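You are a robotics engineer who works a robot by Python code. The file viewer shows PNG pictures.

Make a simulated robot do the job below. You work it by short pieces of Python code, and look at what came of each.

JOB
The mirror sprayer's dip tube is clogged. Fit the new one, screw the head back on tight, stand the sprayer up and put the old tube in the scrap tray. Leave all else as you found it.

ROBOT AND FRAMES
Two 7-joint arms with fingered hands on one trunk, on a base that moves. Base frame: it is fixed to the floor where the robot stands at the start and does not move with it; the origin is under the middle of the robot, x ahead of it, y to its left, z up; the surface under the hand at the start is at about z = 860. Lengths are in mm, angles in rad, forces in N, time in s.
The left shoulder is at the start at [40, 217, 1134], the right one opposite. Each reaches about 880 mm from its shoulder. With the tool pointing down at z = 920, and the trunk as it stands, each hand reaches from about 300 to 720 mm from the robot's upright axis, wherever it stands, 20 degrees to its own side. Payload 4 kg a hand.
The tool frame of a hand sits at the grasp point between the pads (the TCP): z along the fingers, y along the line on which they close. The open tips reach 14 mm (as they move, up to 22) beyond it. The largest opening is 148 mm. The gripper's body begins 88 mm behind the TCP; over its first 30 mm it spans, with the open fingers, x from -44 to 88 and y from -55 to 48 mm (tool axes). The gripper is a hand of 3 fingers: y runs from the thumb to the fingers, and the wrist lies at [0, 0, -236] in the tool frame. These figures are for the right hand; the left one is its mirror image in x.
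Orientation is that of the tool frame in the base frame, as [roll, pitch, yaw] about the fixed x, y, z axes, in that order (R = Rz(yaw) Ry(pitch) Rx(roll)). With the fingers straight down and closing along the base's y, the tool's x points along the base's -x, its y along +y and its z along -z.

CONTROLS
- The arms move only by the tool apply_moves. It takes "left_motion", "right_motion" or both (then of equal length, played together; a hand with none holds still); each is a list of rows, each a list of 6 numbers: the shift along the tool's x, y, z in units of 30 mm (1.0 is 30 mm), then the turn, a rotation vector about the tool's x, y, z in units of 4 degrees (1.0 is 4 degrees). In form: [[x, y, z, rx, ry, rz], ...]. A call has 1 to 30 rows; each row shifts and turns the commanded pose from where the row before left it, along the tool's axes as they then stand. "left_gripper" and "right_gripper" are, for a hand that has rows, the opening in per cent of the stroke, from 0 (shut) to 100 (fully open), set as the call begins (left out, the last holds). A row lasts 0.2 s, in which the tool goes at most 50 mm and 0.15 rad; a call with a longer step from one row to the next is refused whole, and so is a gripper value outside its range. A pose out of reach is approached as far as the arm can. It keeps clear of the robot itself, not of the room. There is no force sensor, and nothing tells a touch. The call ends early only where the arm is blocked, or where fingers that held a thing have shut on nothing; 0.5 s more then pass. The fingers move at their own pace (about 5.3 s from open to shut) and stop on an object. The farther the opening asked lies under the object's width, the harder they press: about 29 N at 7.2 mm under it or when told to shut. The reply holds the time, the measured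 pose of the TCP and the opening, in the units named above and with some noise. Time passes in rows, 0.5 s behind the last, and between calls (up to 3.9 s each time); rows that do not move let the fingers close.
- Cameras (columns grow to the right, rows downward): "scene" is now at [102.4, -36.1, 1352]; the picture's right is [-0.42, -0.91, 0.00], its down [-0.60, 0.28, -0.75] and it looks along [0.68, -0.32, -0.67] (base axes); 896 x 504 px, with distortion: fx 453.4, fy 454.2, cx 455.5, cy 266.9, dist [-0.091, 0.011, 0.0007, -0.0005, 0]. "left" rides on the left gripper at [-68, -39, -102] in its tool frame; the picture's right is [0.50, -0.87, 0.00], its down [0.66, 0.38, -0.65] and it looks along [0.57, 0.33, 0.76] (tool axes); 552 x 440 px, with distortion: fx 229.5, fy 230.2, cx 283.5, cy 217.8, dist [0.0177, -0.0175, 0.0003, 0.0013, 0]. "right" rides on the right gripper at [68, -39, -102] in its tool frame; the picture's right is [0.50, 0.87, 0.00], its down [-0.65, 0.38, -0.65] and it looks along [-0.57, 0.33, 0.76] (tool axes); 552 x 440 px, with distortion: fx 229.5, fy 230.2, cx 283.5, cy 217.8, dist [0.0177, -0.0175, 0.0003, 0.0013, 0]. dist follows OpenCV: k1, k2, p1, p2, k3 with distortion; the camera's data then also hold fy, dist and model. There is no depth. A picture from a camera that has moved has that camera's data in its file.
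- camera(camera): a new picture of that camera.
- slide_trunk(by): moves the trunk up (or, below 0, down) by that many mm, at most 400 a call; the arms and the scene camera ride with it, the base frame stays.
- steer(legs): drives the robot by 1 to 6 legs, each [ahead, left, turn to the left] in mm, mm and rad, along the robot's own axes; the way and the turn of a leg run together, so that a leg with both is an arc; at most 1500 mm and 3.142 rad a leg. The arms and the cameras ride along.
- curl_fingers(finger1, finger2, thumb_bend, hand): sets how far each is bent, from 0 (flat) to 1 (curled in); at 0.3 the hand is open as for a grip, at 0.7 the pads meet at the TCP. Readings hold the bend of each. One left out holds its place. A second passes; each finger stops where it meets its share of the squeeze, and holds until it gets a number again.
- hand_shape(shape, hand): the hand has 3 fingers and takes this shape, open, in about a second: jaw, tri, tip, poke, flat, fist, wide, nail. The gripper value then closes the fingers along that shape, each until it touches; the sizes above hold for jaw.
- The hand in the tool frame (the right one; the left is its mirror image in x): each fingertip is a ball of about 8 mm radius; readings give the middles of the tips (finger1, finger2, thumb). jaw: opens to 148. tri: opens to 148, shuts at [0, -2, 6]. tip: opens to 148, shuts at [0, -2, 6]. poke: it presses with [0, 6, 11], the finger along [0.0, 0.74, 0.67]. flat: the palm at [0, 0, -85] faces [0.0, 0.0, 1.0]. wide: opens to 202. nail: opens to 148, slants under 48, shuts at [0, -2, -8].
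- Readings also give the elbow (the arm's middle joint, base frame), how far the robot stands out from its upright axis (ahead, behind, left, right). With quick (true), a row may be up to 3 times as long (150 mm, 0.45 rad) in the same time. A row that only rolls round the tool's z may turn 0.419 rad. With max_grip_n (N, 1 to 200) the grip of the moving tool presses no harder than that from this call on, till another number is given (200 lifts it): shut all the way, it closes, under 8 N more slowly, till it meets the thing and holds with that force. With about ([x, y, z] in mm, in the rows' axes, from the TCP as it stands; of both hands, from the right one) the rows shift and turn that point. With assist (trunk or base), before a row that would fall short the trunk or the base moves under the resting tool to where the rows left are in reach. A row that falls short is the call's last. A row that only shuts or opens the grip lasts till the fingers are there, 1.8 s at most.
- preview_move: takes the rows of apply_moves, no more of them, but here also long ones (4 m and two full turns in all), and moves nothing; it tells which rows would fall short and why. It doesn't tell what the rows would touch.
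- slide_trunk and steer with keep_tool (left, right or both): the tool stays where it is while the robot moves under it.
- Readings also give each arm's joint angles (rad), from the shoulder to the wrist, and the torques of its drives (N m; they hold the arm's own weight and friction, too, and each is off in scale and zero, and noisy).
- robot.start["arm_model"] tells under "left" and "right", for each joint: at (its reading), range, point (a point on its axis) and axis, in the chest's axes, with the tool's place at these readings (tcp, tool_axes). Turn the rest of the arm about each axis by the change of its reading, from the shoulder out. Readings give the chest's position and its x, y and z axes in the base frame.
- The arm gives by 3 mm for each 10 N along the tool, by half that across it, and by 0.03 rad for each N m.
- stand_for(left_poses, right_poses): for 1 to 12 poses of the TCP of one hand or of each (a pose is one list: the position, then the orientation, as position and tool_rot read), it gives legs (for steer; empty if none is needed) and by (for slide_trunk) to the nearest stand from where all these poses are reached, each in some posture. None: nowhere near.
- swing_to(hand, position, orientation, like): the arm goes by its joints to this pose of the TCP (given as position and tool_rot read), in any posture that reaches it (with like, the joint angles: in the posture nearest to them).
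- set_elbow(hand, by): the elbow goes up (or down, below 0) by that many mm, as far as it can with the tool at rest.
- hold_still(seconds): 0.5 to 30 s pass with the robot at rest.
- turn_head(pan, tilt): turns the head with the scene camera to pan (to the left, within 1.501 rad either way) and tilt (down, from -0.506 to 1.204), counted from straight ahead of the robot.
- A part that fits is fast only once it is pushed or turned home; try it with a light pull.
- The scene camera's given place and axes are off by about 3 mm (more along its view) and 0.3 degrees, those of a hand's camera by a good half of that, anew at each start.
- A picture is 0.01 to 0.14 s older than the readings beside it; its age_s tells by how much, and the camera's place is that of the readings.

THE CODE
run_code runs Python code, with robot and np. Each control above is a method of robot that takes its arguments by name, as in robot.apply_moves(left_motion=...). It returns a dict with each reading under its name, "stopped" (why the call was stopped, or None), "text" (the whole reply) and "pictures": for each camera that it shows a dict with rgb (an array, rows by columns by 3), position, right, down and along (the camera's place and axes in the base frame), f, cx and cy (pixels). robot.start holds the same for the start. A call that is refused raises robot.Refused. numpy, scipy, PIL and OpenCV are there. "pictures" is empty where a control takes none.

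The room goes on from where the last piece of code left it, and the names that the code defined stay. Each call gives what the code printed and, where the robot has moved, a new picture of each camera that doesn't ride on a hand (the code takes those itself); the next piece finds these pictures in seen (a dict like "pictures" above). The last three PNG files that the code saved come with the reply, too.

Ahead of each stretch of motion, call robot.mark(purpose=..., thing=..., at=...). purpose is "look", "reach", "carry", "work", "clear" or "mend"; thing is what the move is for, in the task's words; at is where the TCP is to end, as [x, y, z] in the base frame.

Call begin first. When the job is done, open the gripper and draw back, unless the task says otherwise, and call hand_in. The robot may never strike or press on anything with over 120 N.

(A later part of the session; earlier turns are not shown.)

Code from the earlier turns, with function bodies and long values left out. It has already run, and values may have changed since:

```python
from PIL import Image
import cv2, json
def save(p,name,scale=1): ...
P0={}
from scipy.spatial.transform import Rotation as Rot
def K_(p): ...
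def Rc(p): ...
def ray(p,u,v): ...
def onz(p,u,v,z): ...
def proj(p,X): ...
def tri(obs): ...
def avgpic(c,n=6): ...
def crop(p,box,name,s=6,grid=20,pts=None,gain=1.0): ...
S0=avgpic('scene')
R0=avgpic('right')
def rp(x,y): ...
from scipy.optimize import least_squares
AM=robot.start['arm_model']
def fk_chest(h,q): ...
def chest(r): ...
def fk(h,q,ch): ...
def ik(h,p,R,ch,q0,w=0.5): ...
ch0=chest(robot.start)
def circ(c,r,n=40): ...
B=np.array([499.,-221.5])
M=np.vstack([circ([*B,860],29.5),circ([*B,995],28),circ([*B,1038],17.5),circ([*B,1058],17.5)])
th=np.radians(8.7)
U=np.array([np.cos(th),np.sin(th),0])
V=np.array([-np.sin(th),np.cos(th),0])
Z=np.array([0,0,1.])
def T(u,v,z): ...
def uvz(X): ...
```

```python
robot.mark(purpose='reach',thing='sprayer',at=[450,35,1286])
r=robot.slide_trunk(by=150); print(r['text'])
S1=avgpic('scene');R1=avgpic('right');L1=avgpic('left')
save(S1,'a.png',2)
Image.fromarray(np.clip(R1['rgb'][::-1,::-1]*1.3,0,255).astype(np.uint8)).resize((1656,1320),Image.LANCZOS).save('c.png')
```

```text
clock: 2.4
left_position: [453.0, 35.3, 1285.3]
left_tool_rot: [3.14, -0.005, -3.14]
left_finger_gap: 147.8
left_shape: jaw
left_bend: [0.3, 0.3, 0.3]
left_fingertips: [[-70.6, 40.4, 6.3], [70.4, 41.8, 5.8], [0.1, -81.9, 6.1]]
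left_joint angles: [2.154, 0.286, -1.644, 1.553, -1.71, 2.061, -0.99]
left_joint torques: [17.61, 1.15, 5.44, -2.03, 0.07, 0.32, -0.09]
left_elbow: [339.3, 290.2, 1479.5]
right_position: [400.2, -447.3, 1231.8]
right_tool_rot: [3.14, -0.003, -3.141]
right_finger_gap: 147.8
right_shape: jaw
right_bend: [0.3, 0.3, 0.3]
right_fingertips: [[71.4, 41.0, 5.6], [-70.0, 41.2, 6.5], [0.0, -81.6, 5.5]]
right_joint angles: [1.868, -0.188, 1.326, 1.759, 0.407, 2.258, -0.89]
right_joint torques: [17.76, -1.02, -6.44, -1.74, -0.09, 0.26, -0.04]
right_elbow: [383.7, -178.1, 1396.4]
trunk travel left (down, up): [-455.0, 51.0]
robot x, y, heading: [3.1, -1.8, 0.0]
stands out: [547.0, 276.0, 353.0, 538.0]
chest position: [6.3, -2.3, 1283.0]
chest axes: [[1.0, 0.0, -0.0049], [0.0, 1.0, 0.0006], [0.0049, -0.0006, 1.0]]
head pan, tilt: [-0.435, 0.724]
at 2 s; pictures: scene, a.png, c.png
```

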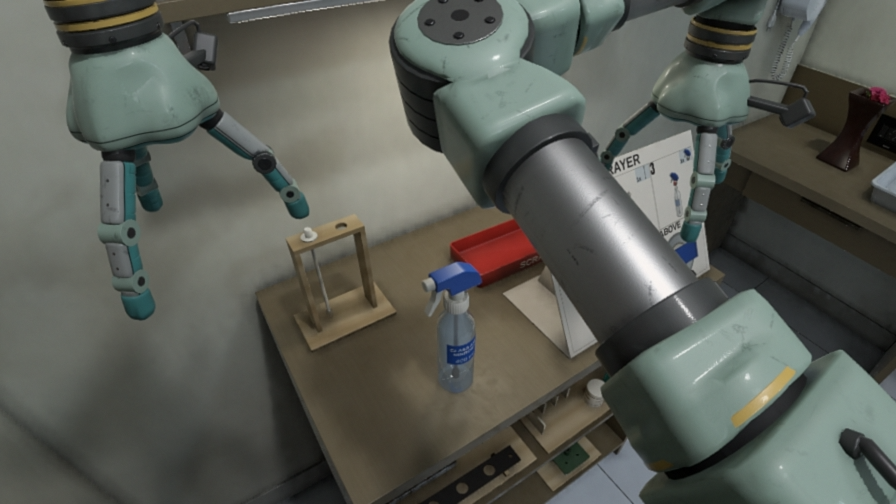

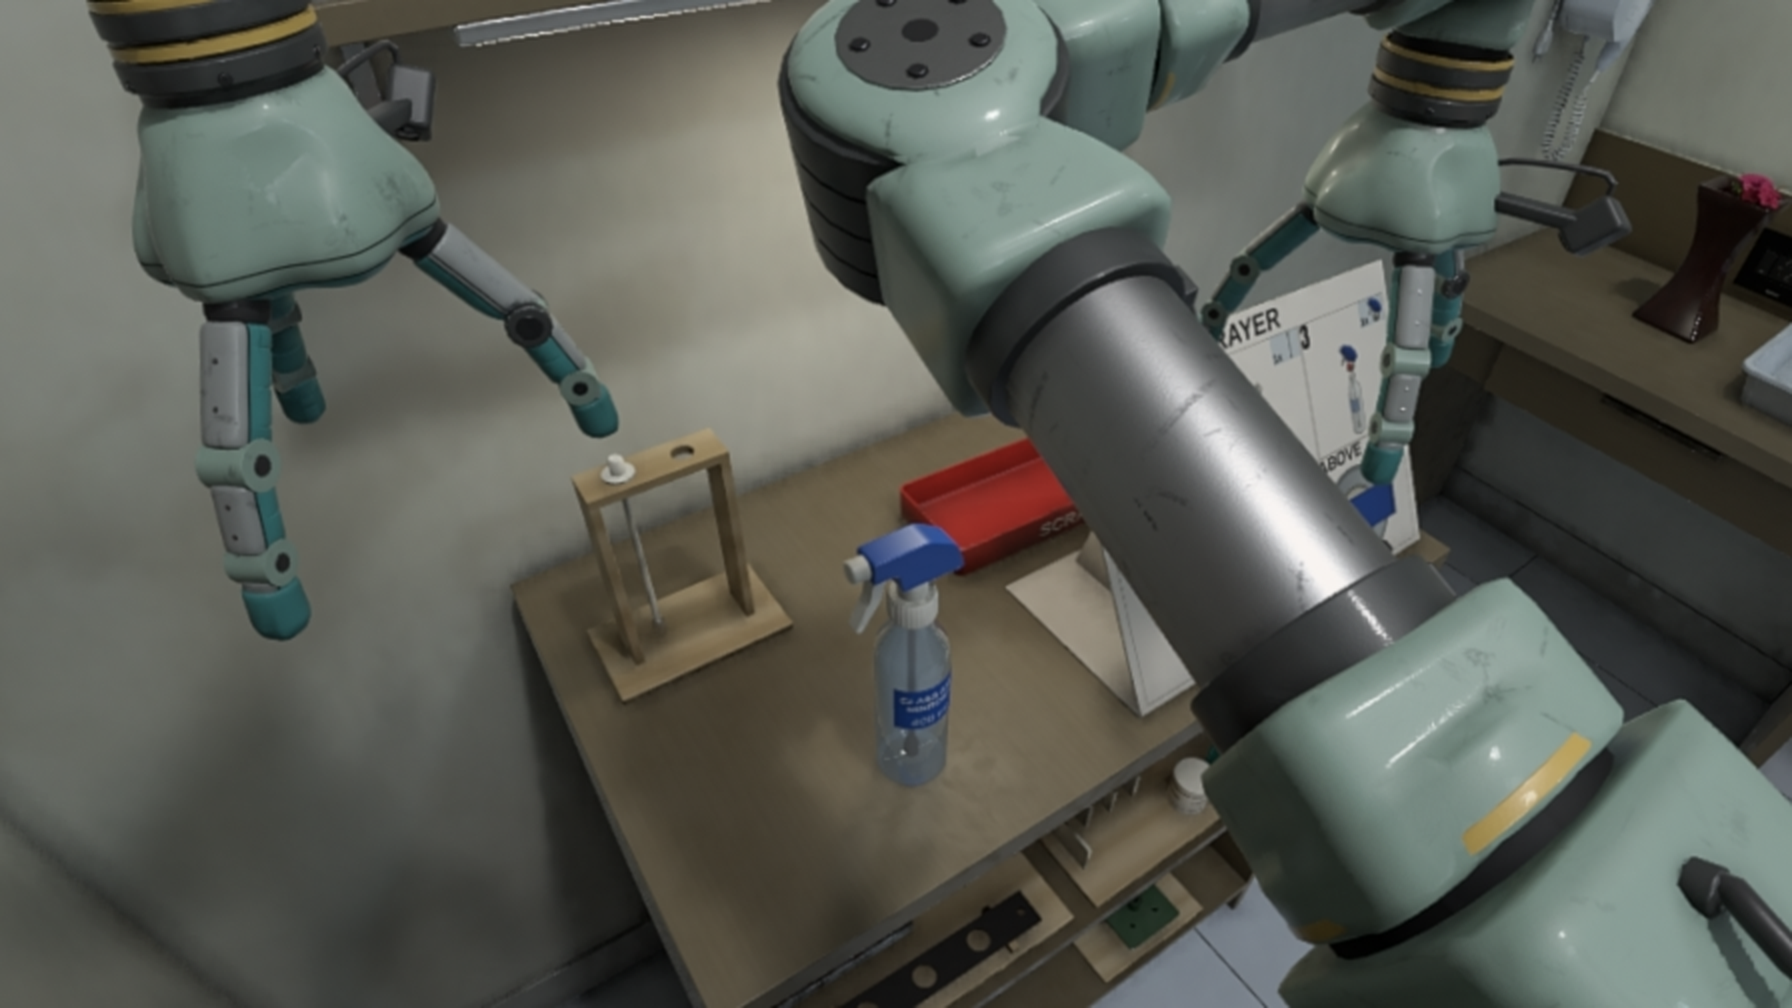

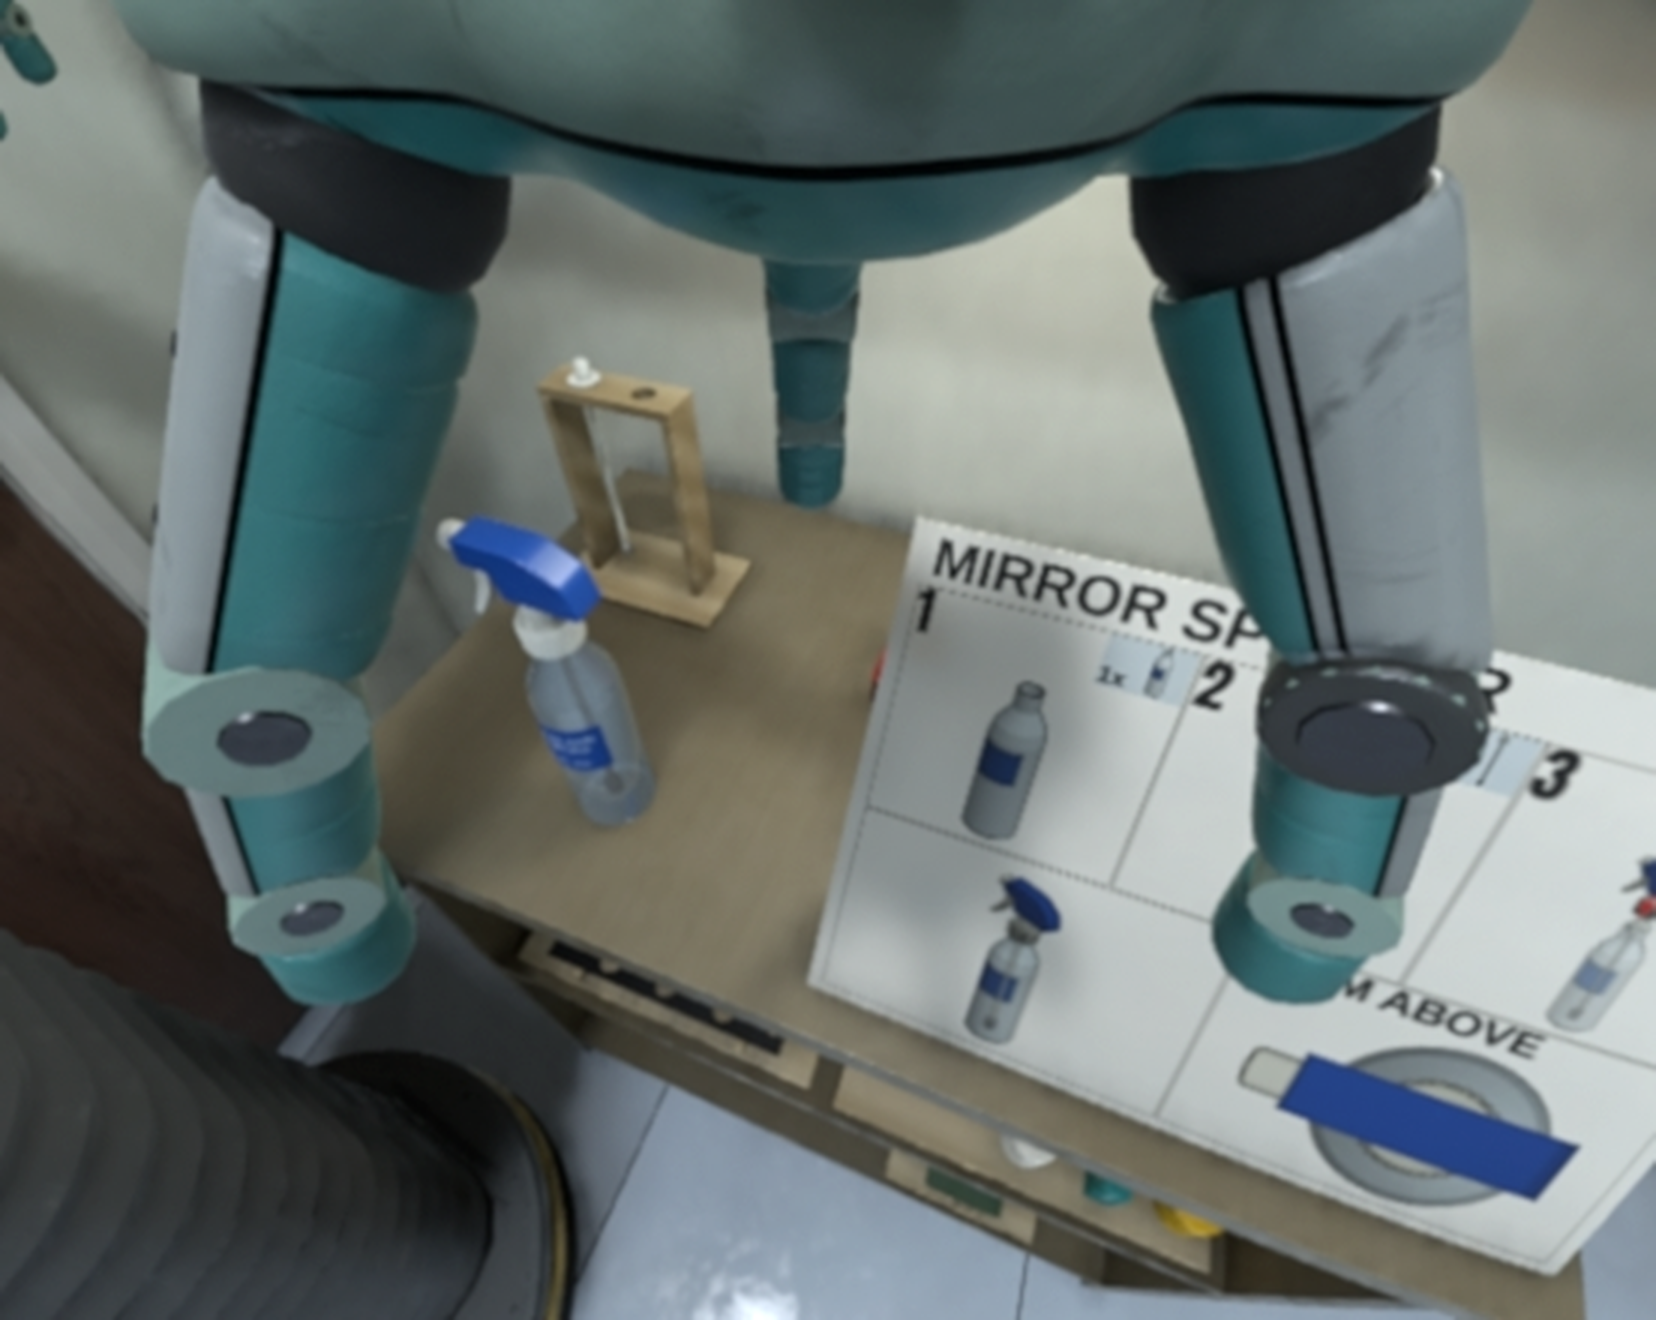

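```python
robot.mark(purpose='look',thing='shelf above the new tube',at=[453,35,1285])
r=robot.turn_head(pan=-0.2,tilt=0.4)
S2=avgpic('scene')
save(S2,'a.png',2)
print({k:v for k,v in S2.items() if k!='rgb'})
```

```text
{'position': array([ 117.8,  -19.4, 1530.5]), 'right': array([-0.201, -0.98 ,  0.   ]), 'down': array([-0.386,  0.079, -0.919]), 'along': array([ 0.9  , -0.184, -0.394]), 'f': 453.4, 'cx': 455.5, 'cy': 266.9, 'fy': 454.2, 'dist': array([-0.091,  0.011,  0.001, -0.001,  0.   ]), 'model': 'radial', 'age_s': 0.108}
at 4 s; pictures: scene, a.png
```

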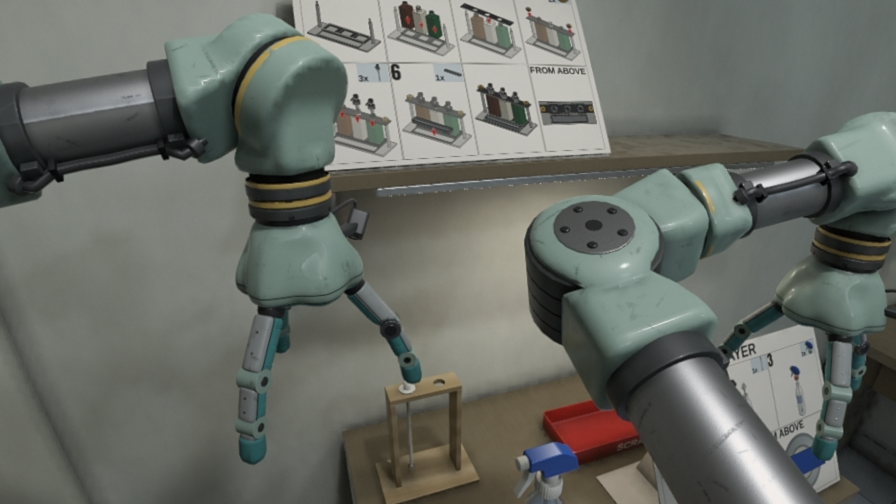

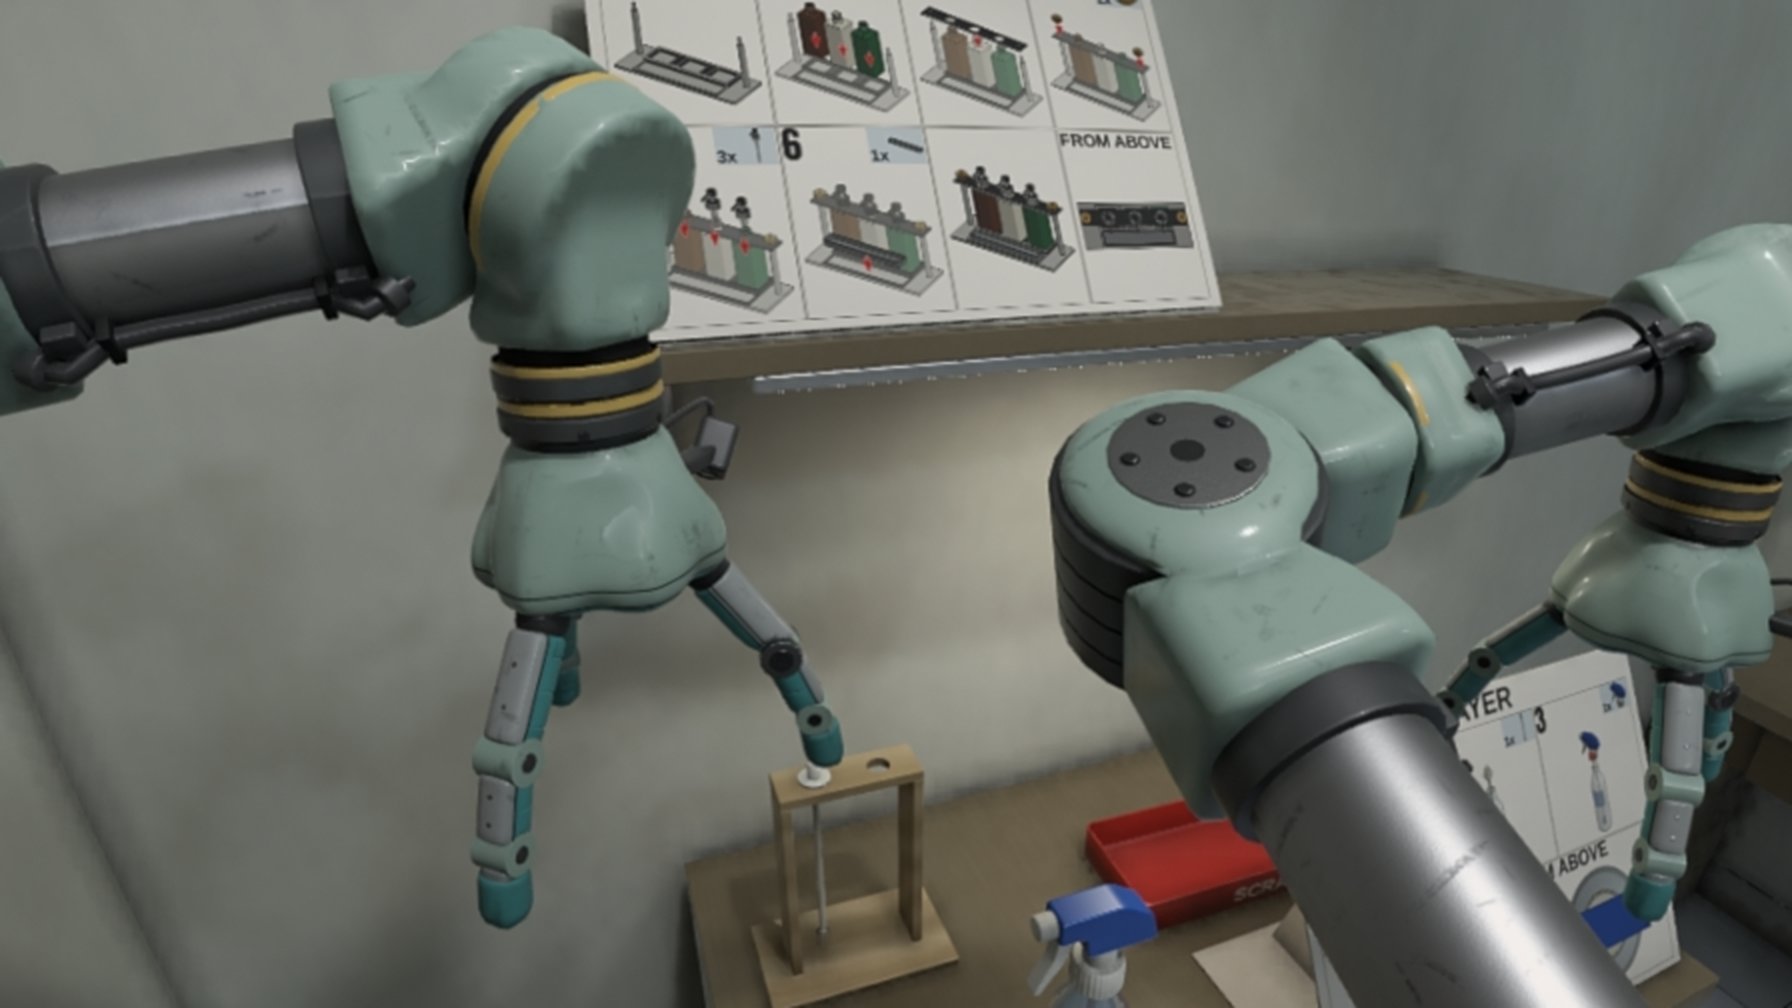

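```python
crop(S1,(150,0,400,50),'a.png',6,gain=1.5)
crop(S2,(300,140,560,215),'b.png',6,gain=1.5)
crop(S2,(580,110,840,190),'c.png',6,gain=1.7)
def onu(p,a,b,u):
    d=ray(p,a,b);o=p['position'];return o+d*(u-o@U)/(d@U)
for u in [852,865,880]:
    print(u,uvz(onu(S2,725,133.5,u)),uvz(onu(S2,611,136.5,u)))
for z in [1400,1410,1420,1430]:
    print(z,uvz(onz(S2,335,173,z)),uvz(onz(S2,610,157,z)),uvz(onz(S2,800,149.5,z)))
print('tray',[uvz(onz(S1,a,b,890)) for a,b in [(450.5,244.5),(514,220)]],uvz(onz(S1,482,287,860)))
print('card top-left',uvz(tri([(R1,*rp(917,517)),(R0,*rp(975,150))])[0]))
print('card top-right',uvz(tri([(S1,691,130.5),(S2,813,325)])[0]))
print('flange',tri([(S0,286.3,149),(S1,308.7,236.7),(S2,407,388.5),(R1,*rp(583,378))]))
```

```text
852 [ 852.    -952.384 1422.362] [ 852.    -634.038 1422.283]
865 [ 865.    -968.498 1420.459] [ 865.    -644.548 1420.378]
880 [ 880.    -987.091 1418.262] [ 880.    -656.674 1418.18 ]
1400 [ 781.207  -98.535 1400.   ] [ 763.238 -565.224 1400.   ] [  752.065 -1080.051  1400.   ]
1410 [ 730.042  -93.819 1410.   ] [ 713.451 -524.747 1410.   ] [  703.133 -1000.123  1410.   ]
1420 [ 678.878  -89.104 1420.   ] [ 663.663 -484.27  1420.   ] [ 654.202 -920.196 1420.   ]
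1430 [ 627.713  -84.388 1430.   ] [ 613.875 -443.792 1430.   ] [ 605.271 -840.268 1430.   ]
tray [array([ 732.818, -462.172,  890.   ]), array([ 727.295, -632.836,  890.   ])] [ 614.414 -460.903  860.   ]
card top-left [ 532.819 -481.4   1122.425]
card top-right [ 470.759 -785.351 1175.179]
flange (array([ 709.374,  -62.321, 1064.491]), [np.float64(1.7848272748676566), np.float64(0.2559760159548731), np.float64(1.9148332658070688), np.float64(3.3768544016680577)])
at 4 s; pictures: a.png, b.png, c.png
```

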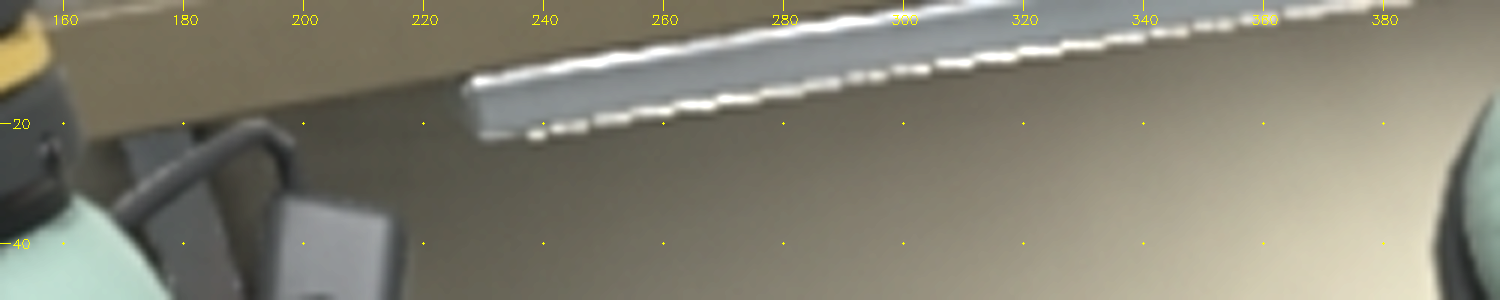

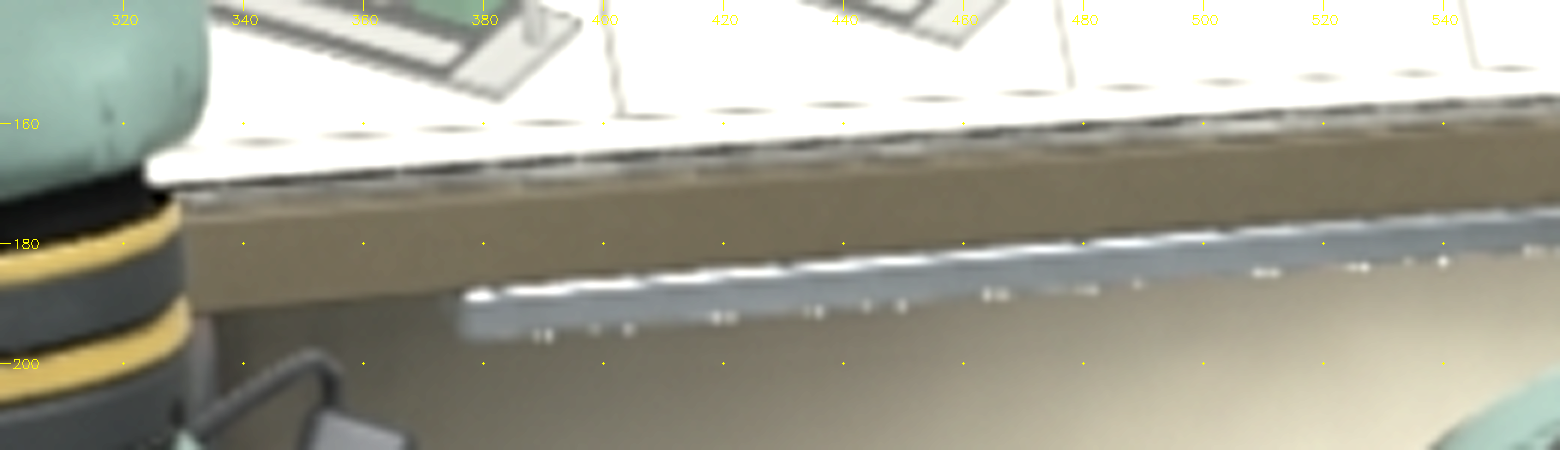

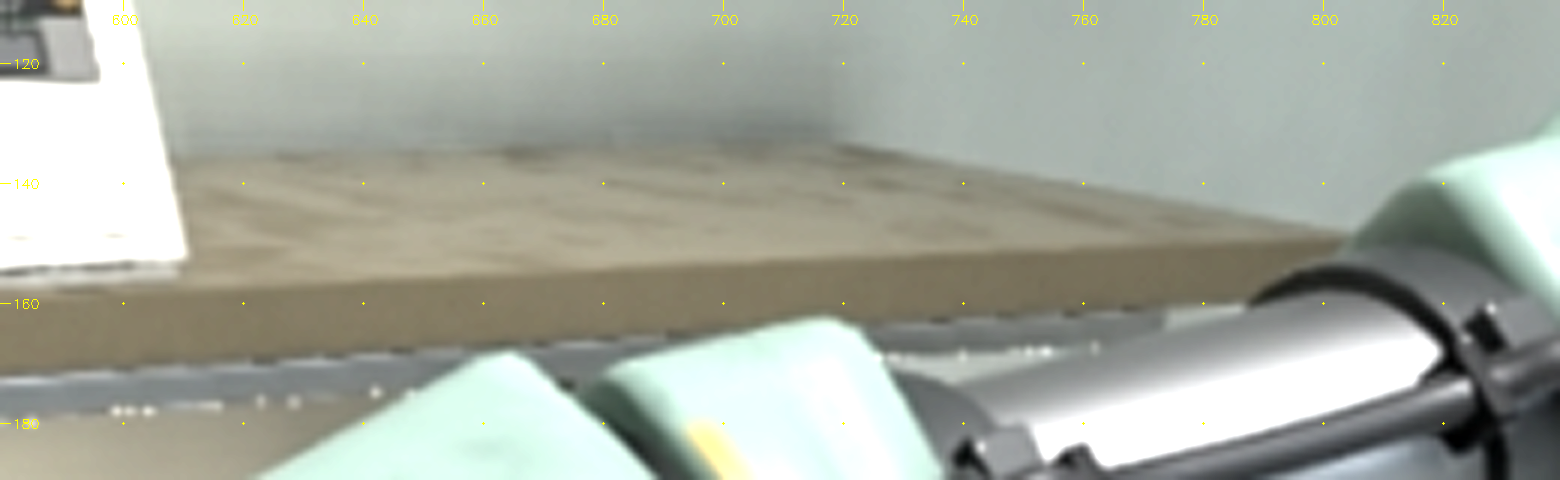

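```python
print('lamp',[ (uvz(a),b) for a,b in [tri([(S1,229.5,22.5),(S2,377,196)]),tri([(S1,227,14),(S2,376.5,188.5)])]])
def ortho(p,z,xr,yr,res):
    xs=np.arange(xr[1],xr[0],-res); ys=np.arange(yr[1],yr[0],-res)
    X,Y=np.meshgrid(xs,ys,indexing='ij'); Pp=np.c_[X.ravel(),Y.ravel(),np.full(X.size,z)]
    Xc=(Pp-p['position'])@Rc(p).T
    ok=(Xc[:,2]>1)&(np.hypot(Xc[:,0],Xc[:,1])<1.7*Xc[:,2])
    uv=proj(p,Pp); uv[~ok]=-10
    im=cv2.remap(p['rgb'],uv[:,0].reshape(X.shape).astype(np.float32),uv[:,1].reshape(X.shape).astype(np.float32),cv2.INTER_LINEAR)
    return im
ims=[]
for p in [P0['left'],L1,R0,R1]:
    im=ortho(p,0,(-900,700),(-1000,800),2.5); im=np.clip(im*1.6,0,255).astype(np.uint8)
    cv2.circle(im,(int(800/2.5),int(700/2.5)),int(276/2.5),(255,0,0),1)
    cv2.circle(im,(int((800+291)/2.5),int((700-80)/2.5)),int(276/2.5),(0,255,0),1)
    ims.append(im)
Image.fromarray(np.vstack([np.hstack(ims[:2]),np.hstack(ims[2:])])).save('a.png')
save(L1,'b.png',2)
```

```text
lamp [(array([ 688.054, -140.598, 1384.245]), [np.float64(0.039306646157921), np.float64(0.03930664615796088)]), (array([ 698.449, -142.172, 1391.54 ]), [np.float64(0.2722193332553233), np.float64(0.2722193332552881)])]
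at 4 s; pictures: a.png, b.png
```

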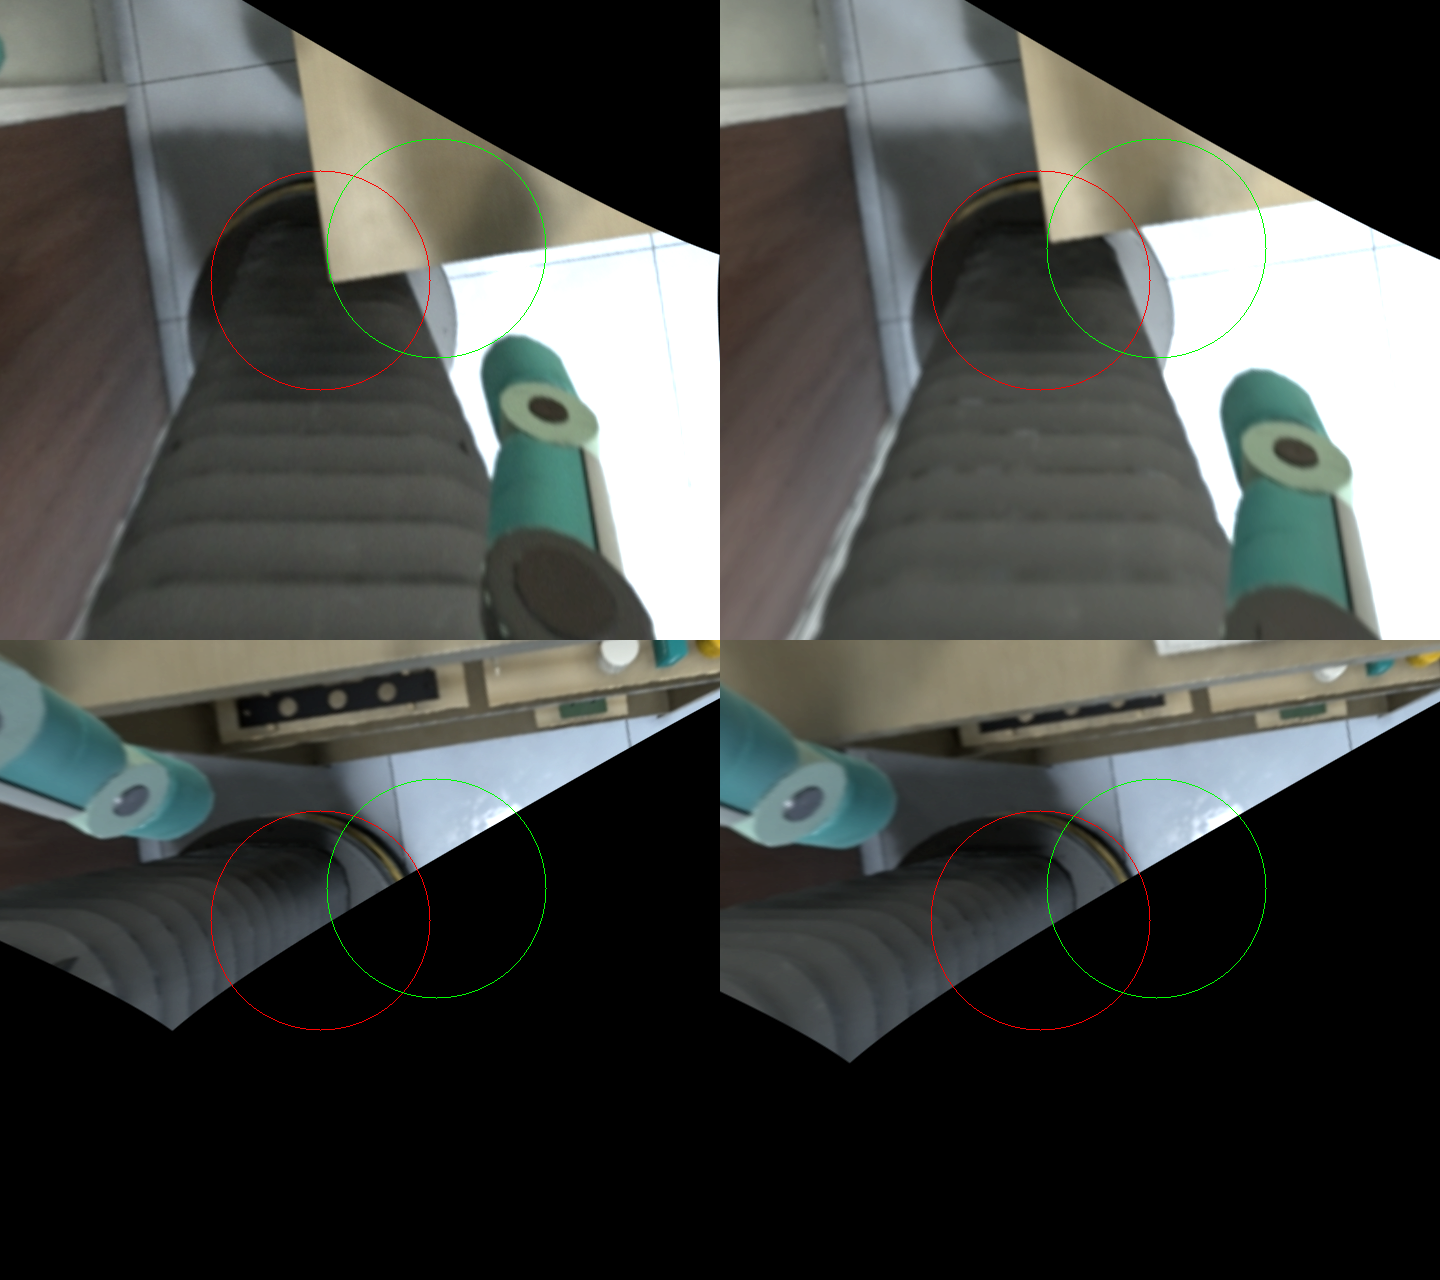

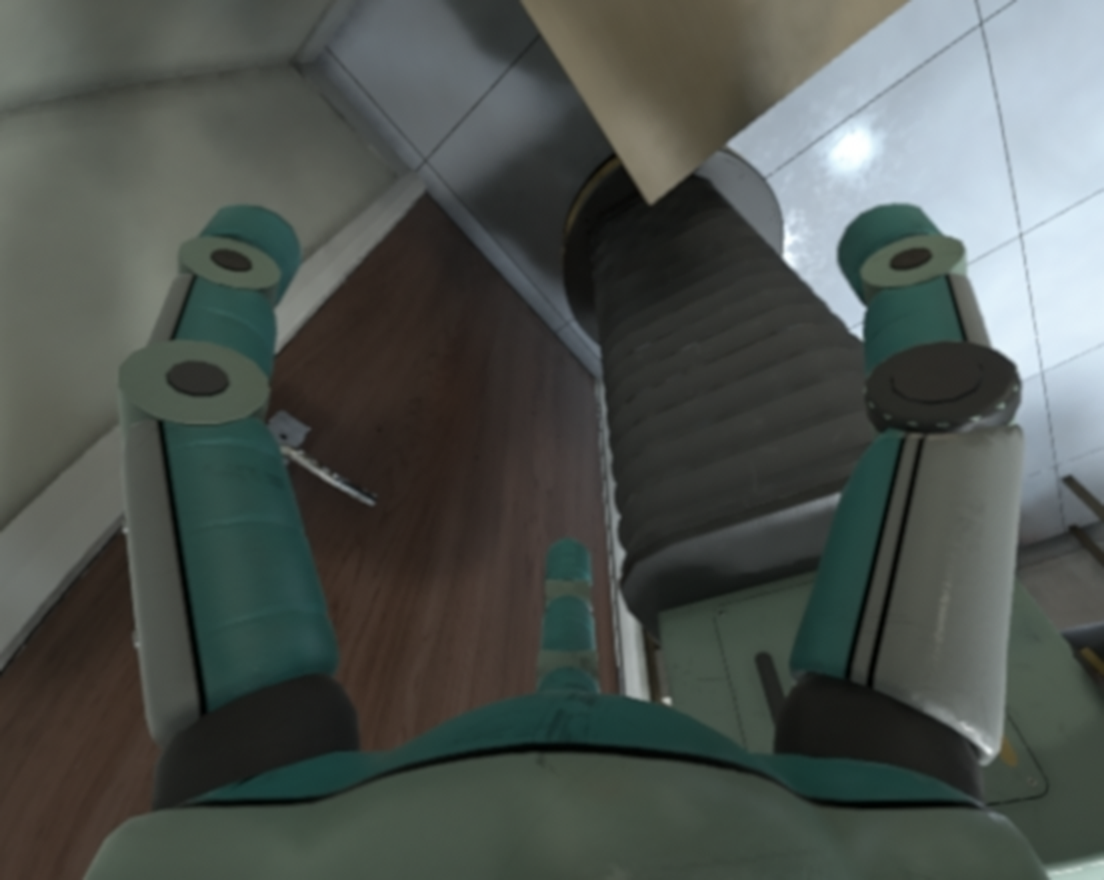

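```python
def Rdown(yaw):  # tool down, tool y along heading yaw(deg)
    a=np.radians(yaw); y=np.array([np.cos(a),np.sin(a),0]); z=-Z; return np.c_[np.cross(y,z),y,z]
def Rside(az,pitch=0): # tool z along azimuth az, x down
    a=np.radians(az);p=np.radians(pitch); z=np.array([np.cos(a)*np.cos(p),np.sin(a)*np.cos(p),-np.sin(p)]); y=np.array([-np.sin(a),np.cos(a),0]); return np.c_[np.cross(y,z),y,z]
def rot(ax,deg): ax=np.array(ax,float); return Rot.from_rotvec(ax/np.linalg.norm(ax)*np.radians(deg)).as_matrix()
def rpy(R): return Rot.from_matrix(R).as_euler('xyz')
def Rof(e): return Rot.from_euler('xyz',e).as_matrix()
def pose(p,R): return [float(x) for x in [*p,*rpy(R)]]
def stand(u,v,hd,z=1283):
    R=rot(Z,hd); return T(u,v,z)+R@np.array([3,0,0]),R
rng=np.random.default_rng(0)
def sols(h,p,R,ch,n=25):
    rg=np.array(AM[h]['range']);out=[]
    for i in range(n):
        q,e=ik(h,p,R,ch,rng.uniform(rg[:,0],rg[:,1]),0.05)
        if e<1: out.append(q)
    return out
ch=stand(35,-300,-3)
for name,h,p,R in [('head y0','right',T(460,-294,1088),Rdown(5)),('hold','left',T(460,-294,945),Rside(-45))]:
    print(name)
    ss=sols(h,p,R,ch,40)
    for q in sorted(ss,key=lambda q:q[2]): print(q.round(2),uvz(fk(h,q,ch)[2][3]).round())
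r=robot.camera(camera='right');print(r.keys())
print([robot.camera(camera='right')['pictures']['right']['position'] for i in range(3)])
print(robot.preview_move(right_motion=[[0,3,0,0,0,0]]))
```

```text
head y0
[ 2.26 -0.23 -2.32  1.63  2.73 -0.98  1.34] [ 326. -472. 1492.]
[ 1.85 -0.02 -1.79  1.63  2.32 -1.6   1.92] [ 380. -556. 1379.]
[ 1.76 -0.   -1.68  1.63 -1.92  1.74 -2.21] [ 386. -562. 1352.]
[ 1.65  0.   -1.55  1.63  2.29 -1.93  2.12] [ 390. -565. 1317.]
[ 1.65  0.   -1.54  1.63 -2.12  1.95 -2.28] [ 391. -564. 1314.]
[ 1.63  0.   -1.53  1.63  2.29 -1.97  2.14] [ 391. -564. 1310.]
[ 1.62  0.   -1.51  1.63  2.29 -1.99  2.15] [ 391. -564. 1306.]
[ 1.54 -0.01 -1.41  1.63  2.3  -2.16  2.25] [ 392. -561. 1278.]
[ 1.5  -0.02 -1.36  1.63 -2.43  2.24 -2.45] [ 392. -559. 1265.]
[ 1.46 -0.03 -1.31  1.63  2.34 -2.34  2.35] [ 391. -555. 1252.]
[ 1.3  -0.09 -1.11  1.63  2.58 -2.84  2.72] [ 385. -534. 1201.]
hold
[ 0.79  0.88 -1.92  2.04 -1.15 -1.05 -2.21] [ 340.  128. 1099.]
[ 0.77  0.89 -1.89  2.04 -1.16 -1.03 -2.22] [ 336.  130. 1096.]
[ 0.71  0.9  -1.82  2.04  1.44  0.98  0.38] [ 326.  135. 1090.]
[ 0.65  0.91 -1.73  2.04 -1.22 -0.92 -2.27] [ 316.  138. 1084.]
[ 0.62  0.91 -1.69  2.04  1.44  0.89  0.39] [ 310.  140. 1080.]
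[ 0.45  0.91 -1.46  2.04 -1.32 -0.73 -2.34] [ 280.  146. 1062.]
[ 0.44  0.91 -1.44  2.04 -1.32 -0.72 -2.35] [ 278.  147. 1061.]
[ 0.23  0.87 -1.16  2.04 -1.43 -0.52 -2.41] [ 239.  147. 1037.]
[ 0.2   0.86 -1.12  2.04  1.45  0.49  0.47] [ 234.  146. 1034.]
[ 0.09  0.82 -0.95  2.04 -1.53 -0.36 -2.45] [ 207.  141. 1018.]
[-0.01  0.76 -0.79  2.04  1.37  0.22  0.59] [ 182.  131. 1003.]
[-0.08  0.7  -0.68  2.04  1.22  0.11  0.77] [162. 121. 991.]
[-0.11  0.68 -0.63  2.04  1.01  0.07  0.99] [154. 116. 987.]
[-0.11  0.68 -0.63  2.04  1.    0.07  1.  ] [154. 116. 987.]
[-0.12  0.67 -0.61  2.04  0.82  0.06  1.17] [150. 114. 985.]
[-0.12  0.66 -0.61  2.04 -2.38 -0.05 -1.86] [149. 113. 984.]
[-0.12  0.66 -0.61  2.04  0.72  0.05  1.27] [149. 113. 984.]
[-0.12  0.66 -0.6   2.04 -2.56 -0.05 -1.68] [147. 112. 983.]
[-0.13  0.65 -0.59  2.04 -2.65 -0.04 -1.6 ] [147. 111. 982.]
[-0.13  0.65 -0.59  2.04 -2.78 -0.04 -1.46] [145. 111. 982.]
[-0.13  0.65 -0.59  2.04 -2.85 -0.04 -1.4 ] [145. 110. 982.]
[-0.15  0.62 -0.54  2.04  2.42 -0.05 -0.39] [137. 105. 977.]
[-0.16  0.61 -0.53  2.04 -0.95  0.06  2.91] [135. 102. 976.]
[-0.17  0.6  -0.51  2.04  2.09 -0.08 -0.06] [132. 100. 974.]
[-0.25  0.44 -0.31  2.04 -1.59  0.33 -2.95] [ 94.  60. 952.]
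[-0.27  0.36 -0.23  2.04  1.7  -0.45  0.4 ] [ 80.  38. 944.]
[-0.27 -0.12  0.22  2.04  1.72 -1.17  0.53] [  42. -117.  926.]
[-0.27 -0.14  0.25  2.04  1.73 -1.21  0.54] [  43. -125.  926.]
[-0.18 -0.36  0.48  2.04  1.77 -1.57  0.6 ] [  58. -200.  938.]
dict_keys(['stopped', 'text', 'taken', 'pictures'])
[array([ 331.6, -486.5, 1334.6]), array([ 331.6, -486.5, 1334.6]), array([ 331.6, -486.5, 1334.6])]
{'stopped': None, 'text': 'every row is in reach\nright fingertips at the last pose, as now bent (base frame): [[327.0, -315.0, 1228.0], [469.0, -315.0, 1228.0], [398.0, -438.0, 1228.0]]', 'every row is in reach': '', 'right fingertips at the last pose, as now bent (base frame)': [[327.0, -315.0, 1228.0], [469.0, -315.0, 1228.0], [398.0, -438.0, 1228.0]], 'pictures': {}}
at 4 s; pictures: scene
```

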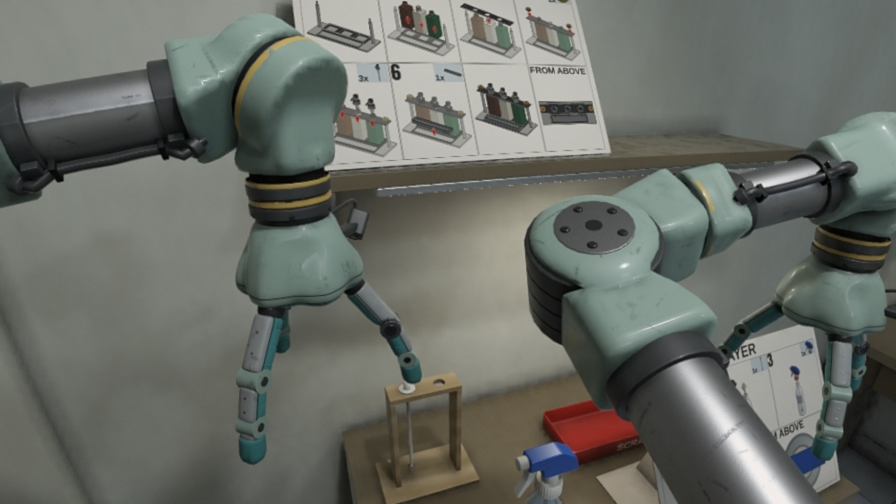

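```python
TU=np.array([U,V,Z])
def dbox(P,lo,hi):
    d=np.maximum(np.maximum(np.array(lo)-P,P-np.array(hi)),0); return np.linalg.norm(d,axis=1)
ENV=dict(bu=460.,bv=-294.5,btop=1102.,shelf=655.)
def obst(Pb):
    P=Pb@TU.T; o={}
    o['table']=dbox(P,[356,-925,0],[860,-66,860])
    o['shelf']=np.minimum(dbox(P,[ENV['shelf'],-950,1398],[860,-60,1800]),dbox(P,[ENV['shelf']+20,-900,1380],[860,-135,1400]))
    o['rack']=np.minimum(dbox(P,[678,-262,860],[715,-133,1061]),dbox(P,[645,-285,860],[742,-112,868]))
    o['tray']=dbox(P,[612,-720,860],[735,-459,891])
    a=np.array([382,862.]);b=np.array([535,1128.]);t=np.clip(((P[:,[0,2]]-a)@(b-a))/((b-a)@(b-a)),0,1)
    d2=np.linalg.norm(P[:,[0,2]]-a-t[:,None]*(b-a),axis=1);dv=np.maximum(np.maximum(P[:,1]+480,-900-P[:,1]),0)
    o['card']=np.hypot(d2,dv)
    rr=np.hypot(P[:,0]-ENV['bu'],P[:,1]-ENV['bv'])
    o['bottle']=np.minimum(np.hypot(np.maximum(rr-28,0),np.maximum(P[:,2]-1020,0)),np.hypot(np.maximum(rr-17,0),np.maximum(P[:,2]-1055,0)))
    if ENV['btop']>1080: o['head']=dbox(P,[ENV['bu']-14,ENV['bv']-38,1035],[ENV['bu']+14,ENV['bv']+52,ENV['btop']])
    return o
def hand_sph(h,p,R,gap=148):
    s=1 if h=='right' else -1; r=gap/2+8; L=[]
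    for a in [30,150,270]:
        e=np.array([np.cos(np.radians(a)),np.sin(np.radians(a)),0])
        for rr,z,q in [(r,6,9),(r+2,-15,12),(max(r-5,(r+75)/2),-45,13),(max(r*0.5+15,42),-68,13)]: L.append([*(e*rr+[0,0,z]),q])
    L+=[[0,0,-110,50],[0,0,-145,36],[0,0,-175,33],[s*72,-42,-106,20],[s*50,-30,-115,15]]
    L=np.array(L,float); return np.c_[L[:,:3]@R.T+p,L[:,3]]
def arm_sph(h,q,ch,gap=148):
    p,R,J=fk(h,q,ch); S=[hand_sph(h,p,R,gap)]
    S.append([[*J[5],46],[*(J[5]+R[:,2]*35),42],[*J[3],56]])
    S.append([[*(J[3]+(J[5]-J[3])*t),42] for t in np.linspace(.15,.85,6)])
    S.append([[*(J[1]+(J[3]-J[1])*t),46] for t in np.linspace(.3,.85,5)])
    return np.vstack(S)
def clear(S):
    return {k:int(round((v-S[:,3]).min())) for k,v in obst(S[:,:3]).items()}
qL=np.array(robot.start['left_joint angles']);qR=np.array(robot.start['right_joint angles'])
for st in [(35,-300,-3),(40,-260,-3),(40,-260,3),(40,-320,3)]:
    ch=stand(*st); print('---',st)
    for name,p,R in [('tube',T(460,-294,1066),Rdown(90)),('tube up',T(460,-294,1275),Rdown(90)),('rack',T(698,-228,1072),rot(V,-5)@Rdown(90)),('rack up',T(645,-228,1270),rot(V,-19)@Rdown(90))]:
        q,e=ik('left',p,R,ch,qL); print(name,q.round(2),round(e,1),uvz(fk('left',q,ch)[2][3]).round(),clear(arm_sph('left',q,ch,14)))
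    for az in [-80,-70]:
      for tl in [60,72]:
        d=np.cos(np.radians(az))*U+np.sin(np.radians(az))*V
        R=rot(np.cross(d,Z),tl)@Rdown(90); tip=T(673,-575,870)+d*95; p=tip-R[:,2]*190
        q,e=ik('left',p,R,ch,np.array([1.3,0.3,-1.9,1,-1.7,1,-1])); print('tray',az,tl,uvz(p).round(),q.round(2),round(e,1),uvz(fk('left',q,ch)[2][3]).round(),clear(arm_sph('left',q,ch,14)))
    q,e=ik('right',T(460,-294,1088),Rdown(5),ch,np.array([1.8,0,-1.7,1.6,-1.9,1.7,-2.2]));print('head',q.round(2),e)
print('trigger',tri([(S0,422,222.5),(S1,430,314.5),(R1,*rp(480,610))]))
print('nozzle',tri([(S0,418.3,182),(S1,425,285.5),(S2,519,463)]))
```

```text
--- (35, -300, -3)
tube [ 1.72  0.5  -1.71  2.03 -2.02  1.75 -0.55] 0.0 [ 471.  -16. 1331.] {'table': 191, 'shelf': 145, 'rack': 171, 'tray': 265, 'card': 121, 'bottle': -4, 'head': -12}
tube up [ 2.16  0.46 -1.65  1.78 -1.69  2.03 -0.88] 0.0 [ 421.  -20. 1472.] {'table': 400, 'shelf': 111, 'rack': 284, 'tray': 426, 'card': 226, 'bottle': 205, 'head': 158}
rack [ 1.72  0.44 -1.82  1.13 -1.95  1.69 -1.37] 0.0 [ 475.  -37. 1329.] {'table': 196, 'shelf': 27, 'rack': -5, 'tray': 269, 'card': 245, 'bottle': 199, 'head': 177}
rack up [ 2.13  0.54 -1.82  1.5  -1.98  1.84 -1.19] 0.0 [ 424.    8. 1453.] {'table': 392, 'shelf': -17, 'rack': 195, 'tray': 422, 'card': 277, 'bottle': 261, 'head': 219}
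tray -80 60 [ 661. -507.  965.] [ 1.11  0.27 -1.35  1.06 -1.42  0.64 -1.37] 0.0 [ 450.  -94. 1132.] {'table': 83, 'shelf': 255, 'rack': 26, 'tray': 52, 'card': 113, 'bottle': 72, 'head': 36}
tray -80 72 [ 658. -491.  929.] [ 0.87  0.23 -1.03  0.93 -1.24  0.72 -1.91] 0.0 [ 410.  -96. 1065.] {'table': 37, 'shelf': 337, 'rack': 13, 'tray': 12, 'card': 146, 'bottle': 51, 'head': 31}
tray -70 60 [ 649. -510.  965.] [ 1.13  0.32 -1.48  1.29 -1.98  0.43 -0.71] 0.0 [ 451.  -76. 1137.] {'table': 81, 'shelf': 266, 'rack': 69, 'tray': 50, 'card': 88, 'bottle': 47, 'head': 16}
tray -70 72 [ 644. -494.  929.] [ 0.85  0.32 -1.2   1.21 -1.48  0.3  -1.46] 0.0 [ 404.  -64. 1059.] {'table': 33, 'shelf': 331, 'rack': 67, 'tray': 6, 'card': 118, 'bottle': 23, 'head': 12}
head [ 1.78 -0.   -1.71  1.63 -1.88  1.71 -2.2 ] 2.2910109604036648e-05
--- (40, -260, -3)
tube [ 1.71  0.39 -1.69  1.96 -2.02  1.76 -0.51] 0.0 [ 483.  -17. 1330.] {'table': 191, 'shelf': 134, 'rack': 171, 'tray': 265, 'card': 121, 'bottle': -4, 'head': -12}
tube up [ 2.13  0.36 -1.61  1.71 -1.7   2.03 -0.83] 0.0 [ 433.  -19. 1472.] {'table': 400, 'shelf': 111, 'rack': 284, 'tray': 426, 'card': 226, 'bottle': 205, 'head': 158}
rack [ 1.72  0.35 -1.83  1.09 -1.93  1.69 -1.32] 0.0 [ 483.  -28. 1331.] {'table': 196, 'shelf': 27, 'rack': -5, 'tray': 269, 'card': 245, 'bottle': 199, 'head': 177}
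rack up [ 2.12  0.45 -1.81  1.46 -1.97  1.84 -1.14] 0.0 [ 436.   16. 1457.] {'table': 392, 'shelf': -17, 'rack': 195, 'tray': 422, 'card': 277, 'bottle': 261, 'head': 219}
tray -80 60 [ 661. -507.  965.] [ 1.13  0.17 -1.36  0.97 -1.44  0.62 -1.34] 0.0 [ 454.  -91. 1134.] {'table': 83, 'shelf': 255, 'rack': 26, 'tray': 52, 'card': 113, 'bottle': 75, 'head': 38}
tray -80 72 [ 658. -491.  929.] [ 0.89  0.14 -1.04  0.85 -1.25  0.69 -1.91] 0.0 [ 415.  -91. 1068.] {'table': 37, 'shelf': 335, 'rack': 13, 'tray': 12, 'card': 146, 'bottle': 55, 'head': 34}
tray -70 60 [ 649. -510.  965.] [ 1.13  0.22 -1.47  1.21 -2.04  0.44 -0.67] 0.0 [ 455.  -73. 1134.] {'table': 81, 'shelf': 266, 'rack': 69, 'tray': 50, 'card': 88, 'bottle': 48, 'head': 18}
tray -70 72 [ 644. -494.  929.] [ 0.89  0.23 -1.26  1.14 -1.51  0.25 -1.37] 0.0 [ 414.  -58. 1064.] {'table': 33, 'shelf': 331, 'rack': 67, 'tray': 6, 'card': 118, 'bottle': 25, 'head': 14}
head [ 1.79  0.1  -1.72  1.73 -1.88  1.69 -2.2 ] 6.96053917511441e-05
--- (40, -260, 3)
tube [ 1.73  0.26 -1.72  1.86 -1.97  1.71 -0.57] 0.0 [ 460.  -17. 1338.] {'table': 191, 'shelf': 152, 'rack': 171, 'tray': 265, 'card': 121, 'bottle': -4, 'head': -12}
tube up [ 2.12  0.24 -1.61  1.61 -1.7   2.02 -0.91] 0.0 [ 411.  -21. 1475.] {'table': 400, 'shelf': 111, 'rack': 284, 'tray': 426, 'card': 226, 'bottle': 205, 'head': 158}
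rack [ 1.71  0.17 -1.84  0.9  -1.89  1.69 -1.43] 0.0 [ 463.  -50. 1327.] {'table': 196, 'shelf': 27, 'rack': -5, 'tray': 269, 'card': 245, 'bottle': 199, 'head': 177}
rack up [ 2.11  0.31 -1.82  1.34 -1.89  1.77 -1.18] 0.0 [ 415.    4. 1463.] {'table': 392, 'shelf': -17, 'rack': 195, 'tray': 422, 'card': 277, 'bottle': 261, 'head': 219}
tray -80 60 [ 661. -507.  965.] [ 1.13 -0.01 -1.33  0.77 -1.38  0.72 -1.55] 0.0 [ 428. -115. 1138.] {'table': 83, 'shelf': 255, 'rack': 26, 'tray': 52, 'card': 113, 'bottle': 62, 'head': 19}
tray -80 72 [ 658. -491.  929.] [ 0.95 -0.04 -1.06  0.61 -1.19  0.81 -2.1 ] 0.0 [ 399. -120. 1086.] {'table': 37, 'shelf': 332, 'rack': 13, 'tray': 12, 'card': 146, 'bottle': 42, 'head': 19}
tray -70 60 [ 649. -510.  965.] [ 1.24  0.07 -1.68  1.06 -1.63  0.31 -0.87] 0.0 [ 443.  -88. 1162.] {'table': 81, 'shelf': 261, 'rack': 69, 'tray': 50, 'card': 88, 'bottle': 48, 'head': 12}
tray -70 72 [ 644. -494.  929.] [ 0.88  0.07 -1.18  0.99 -1.44  0.38 -1.64] 0.0 [ 387.  -78. 1059.] {'table': 33, 'shelf': 331, 'rack': 67, 'tray': 6, 'card': 118, 'bottle': 19, 'head': 6}
head [ 1.8   0.22 -1.74  1.83 -1.89  1.69 -2.12] 0.00031654337618622466
--- (40, -320, 3)
tube [ 1.75  0.43 -1.74  1.99 -1.98  1.7  -0.6 ] 0.0 [ 450.  -17. 1340.] {'table': 191, 'shelf': 161, 'rack': 171, 'tray': 265, 'card': 121, 'bottle': -4, 'head': -12}
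tube up [ 2.14  0.4  -1.62  1.74 -1.7   2.03 -0.95] 0.0 [ 403.  -23. 1471.] {'table': 400, 'shelf': 111, 'rack': 284, 'tray': 426, 'card': 226, 'bottle': 205, 'head': 158}
rack [ 1.72  0.32 -1.84  1.03 -1.9   1.68 -1.45] 0.0 [ 459.  -55. 1330.] {'table': 196, 'shelf': 27, 'rack': -5, 'tray': 269, 'card': 245, 'bottle': 199, 'head': 177}
rack up [ 2.11  0.46 -1.79  1.43 -1.95  1.81 -1.25] 0.0 [ 407.   -3. 1453.] {'table': 392, 'shelf': -17, 'rack': 195, 'tray': 422, 'card': 277, 'bottle': 261, 'head': 219}
tray -80 60 [ 661. -507.  965.] [ 1.12  0.17 -1.34  0.98 -1.4   0.72 -1.49] 0.0 [ 432. -109. 1131.] {'table': 83, 'shelf': 255, 'rack': 26, 'tray': 52, 'card': 113, 'bottle': 63, 'head': 22}
tray -80 72 [ 658. -491.  929.] [ 0.91  0.13 -1.06  0.83 -1.22  0.81 -2.01] 0.0 [ 397. -115. 1071.] {'table': 37, 'shelf': 336, 'rack': 13, 'tray': 12, 'card': 146, 'bottle': 42, 'head': 22}
tray -70 60 [ 649. -510.  965.] [ 1.24  0.23 -1.67  1.23 -1.67  0.3  -0.84] 0.0 [ 445.  -87. 1164.] {'table': 81, 'shelf': 259, 'rack': 69, 'tray': 50, 'card': 88, 'bottle': 48, 'head': 13}
tray -70 72 [ 644. -494.  929.] [ 0.85  0.23 -1.17  1.15 -1.43  0.41 -1.63] 0.0 [ 383.  -80. 1054.] {'table': 33, 'shelf': 331, 'rack': 67, 'tray': 6, 'card': 118, 'bottle': 18, 'head': 5}
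head [ 1.79  0.06 -1.71  1.7  -1.88  1.7  -2.09] 4.988869616543238e-05
trigger (array([ 487.859, -177.037, 1050.917]), [np.float64(3.03905031658896), np.float64(1.2999859438246075), np.float64(3.3280816251857885)])
nozzle (array([ 494.618, -175.335, 1101.622]), [np.float64(0.12764985431286177), np.float64(0.5856574773149721), np.float64(0.5158678039635277)])
at 4 s; pictures: none, as the robot has not moved
```

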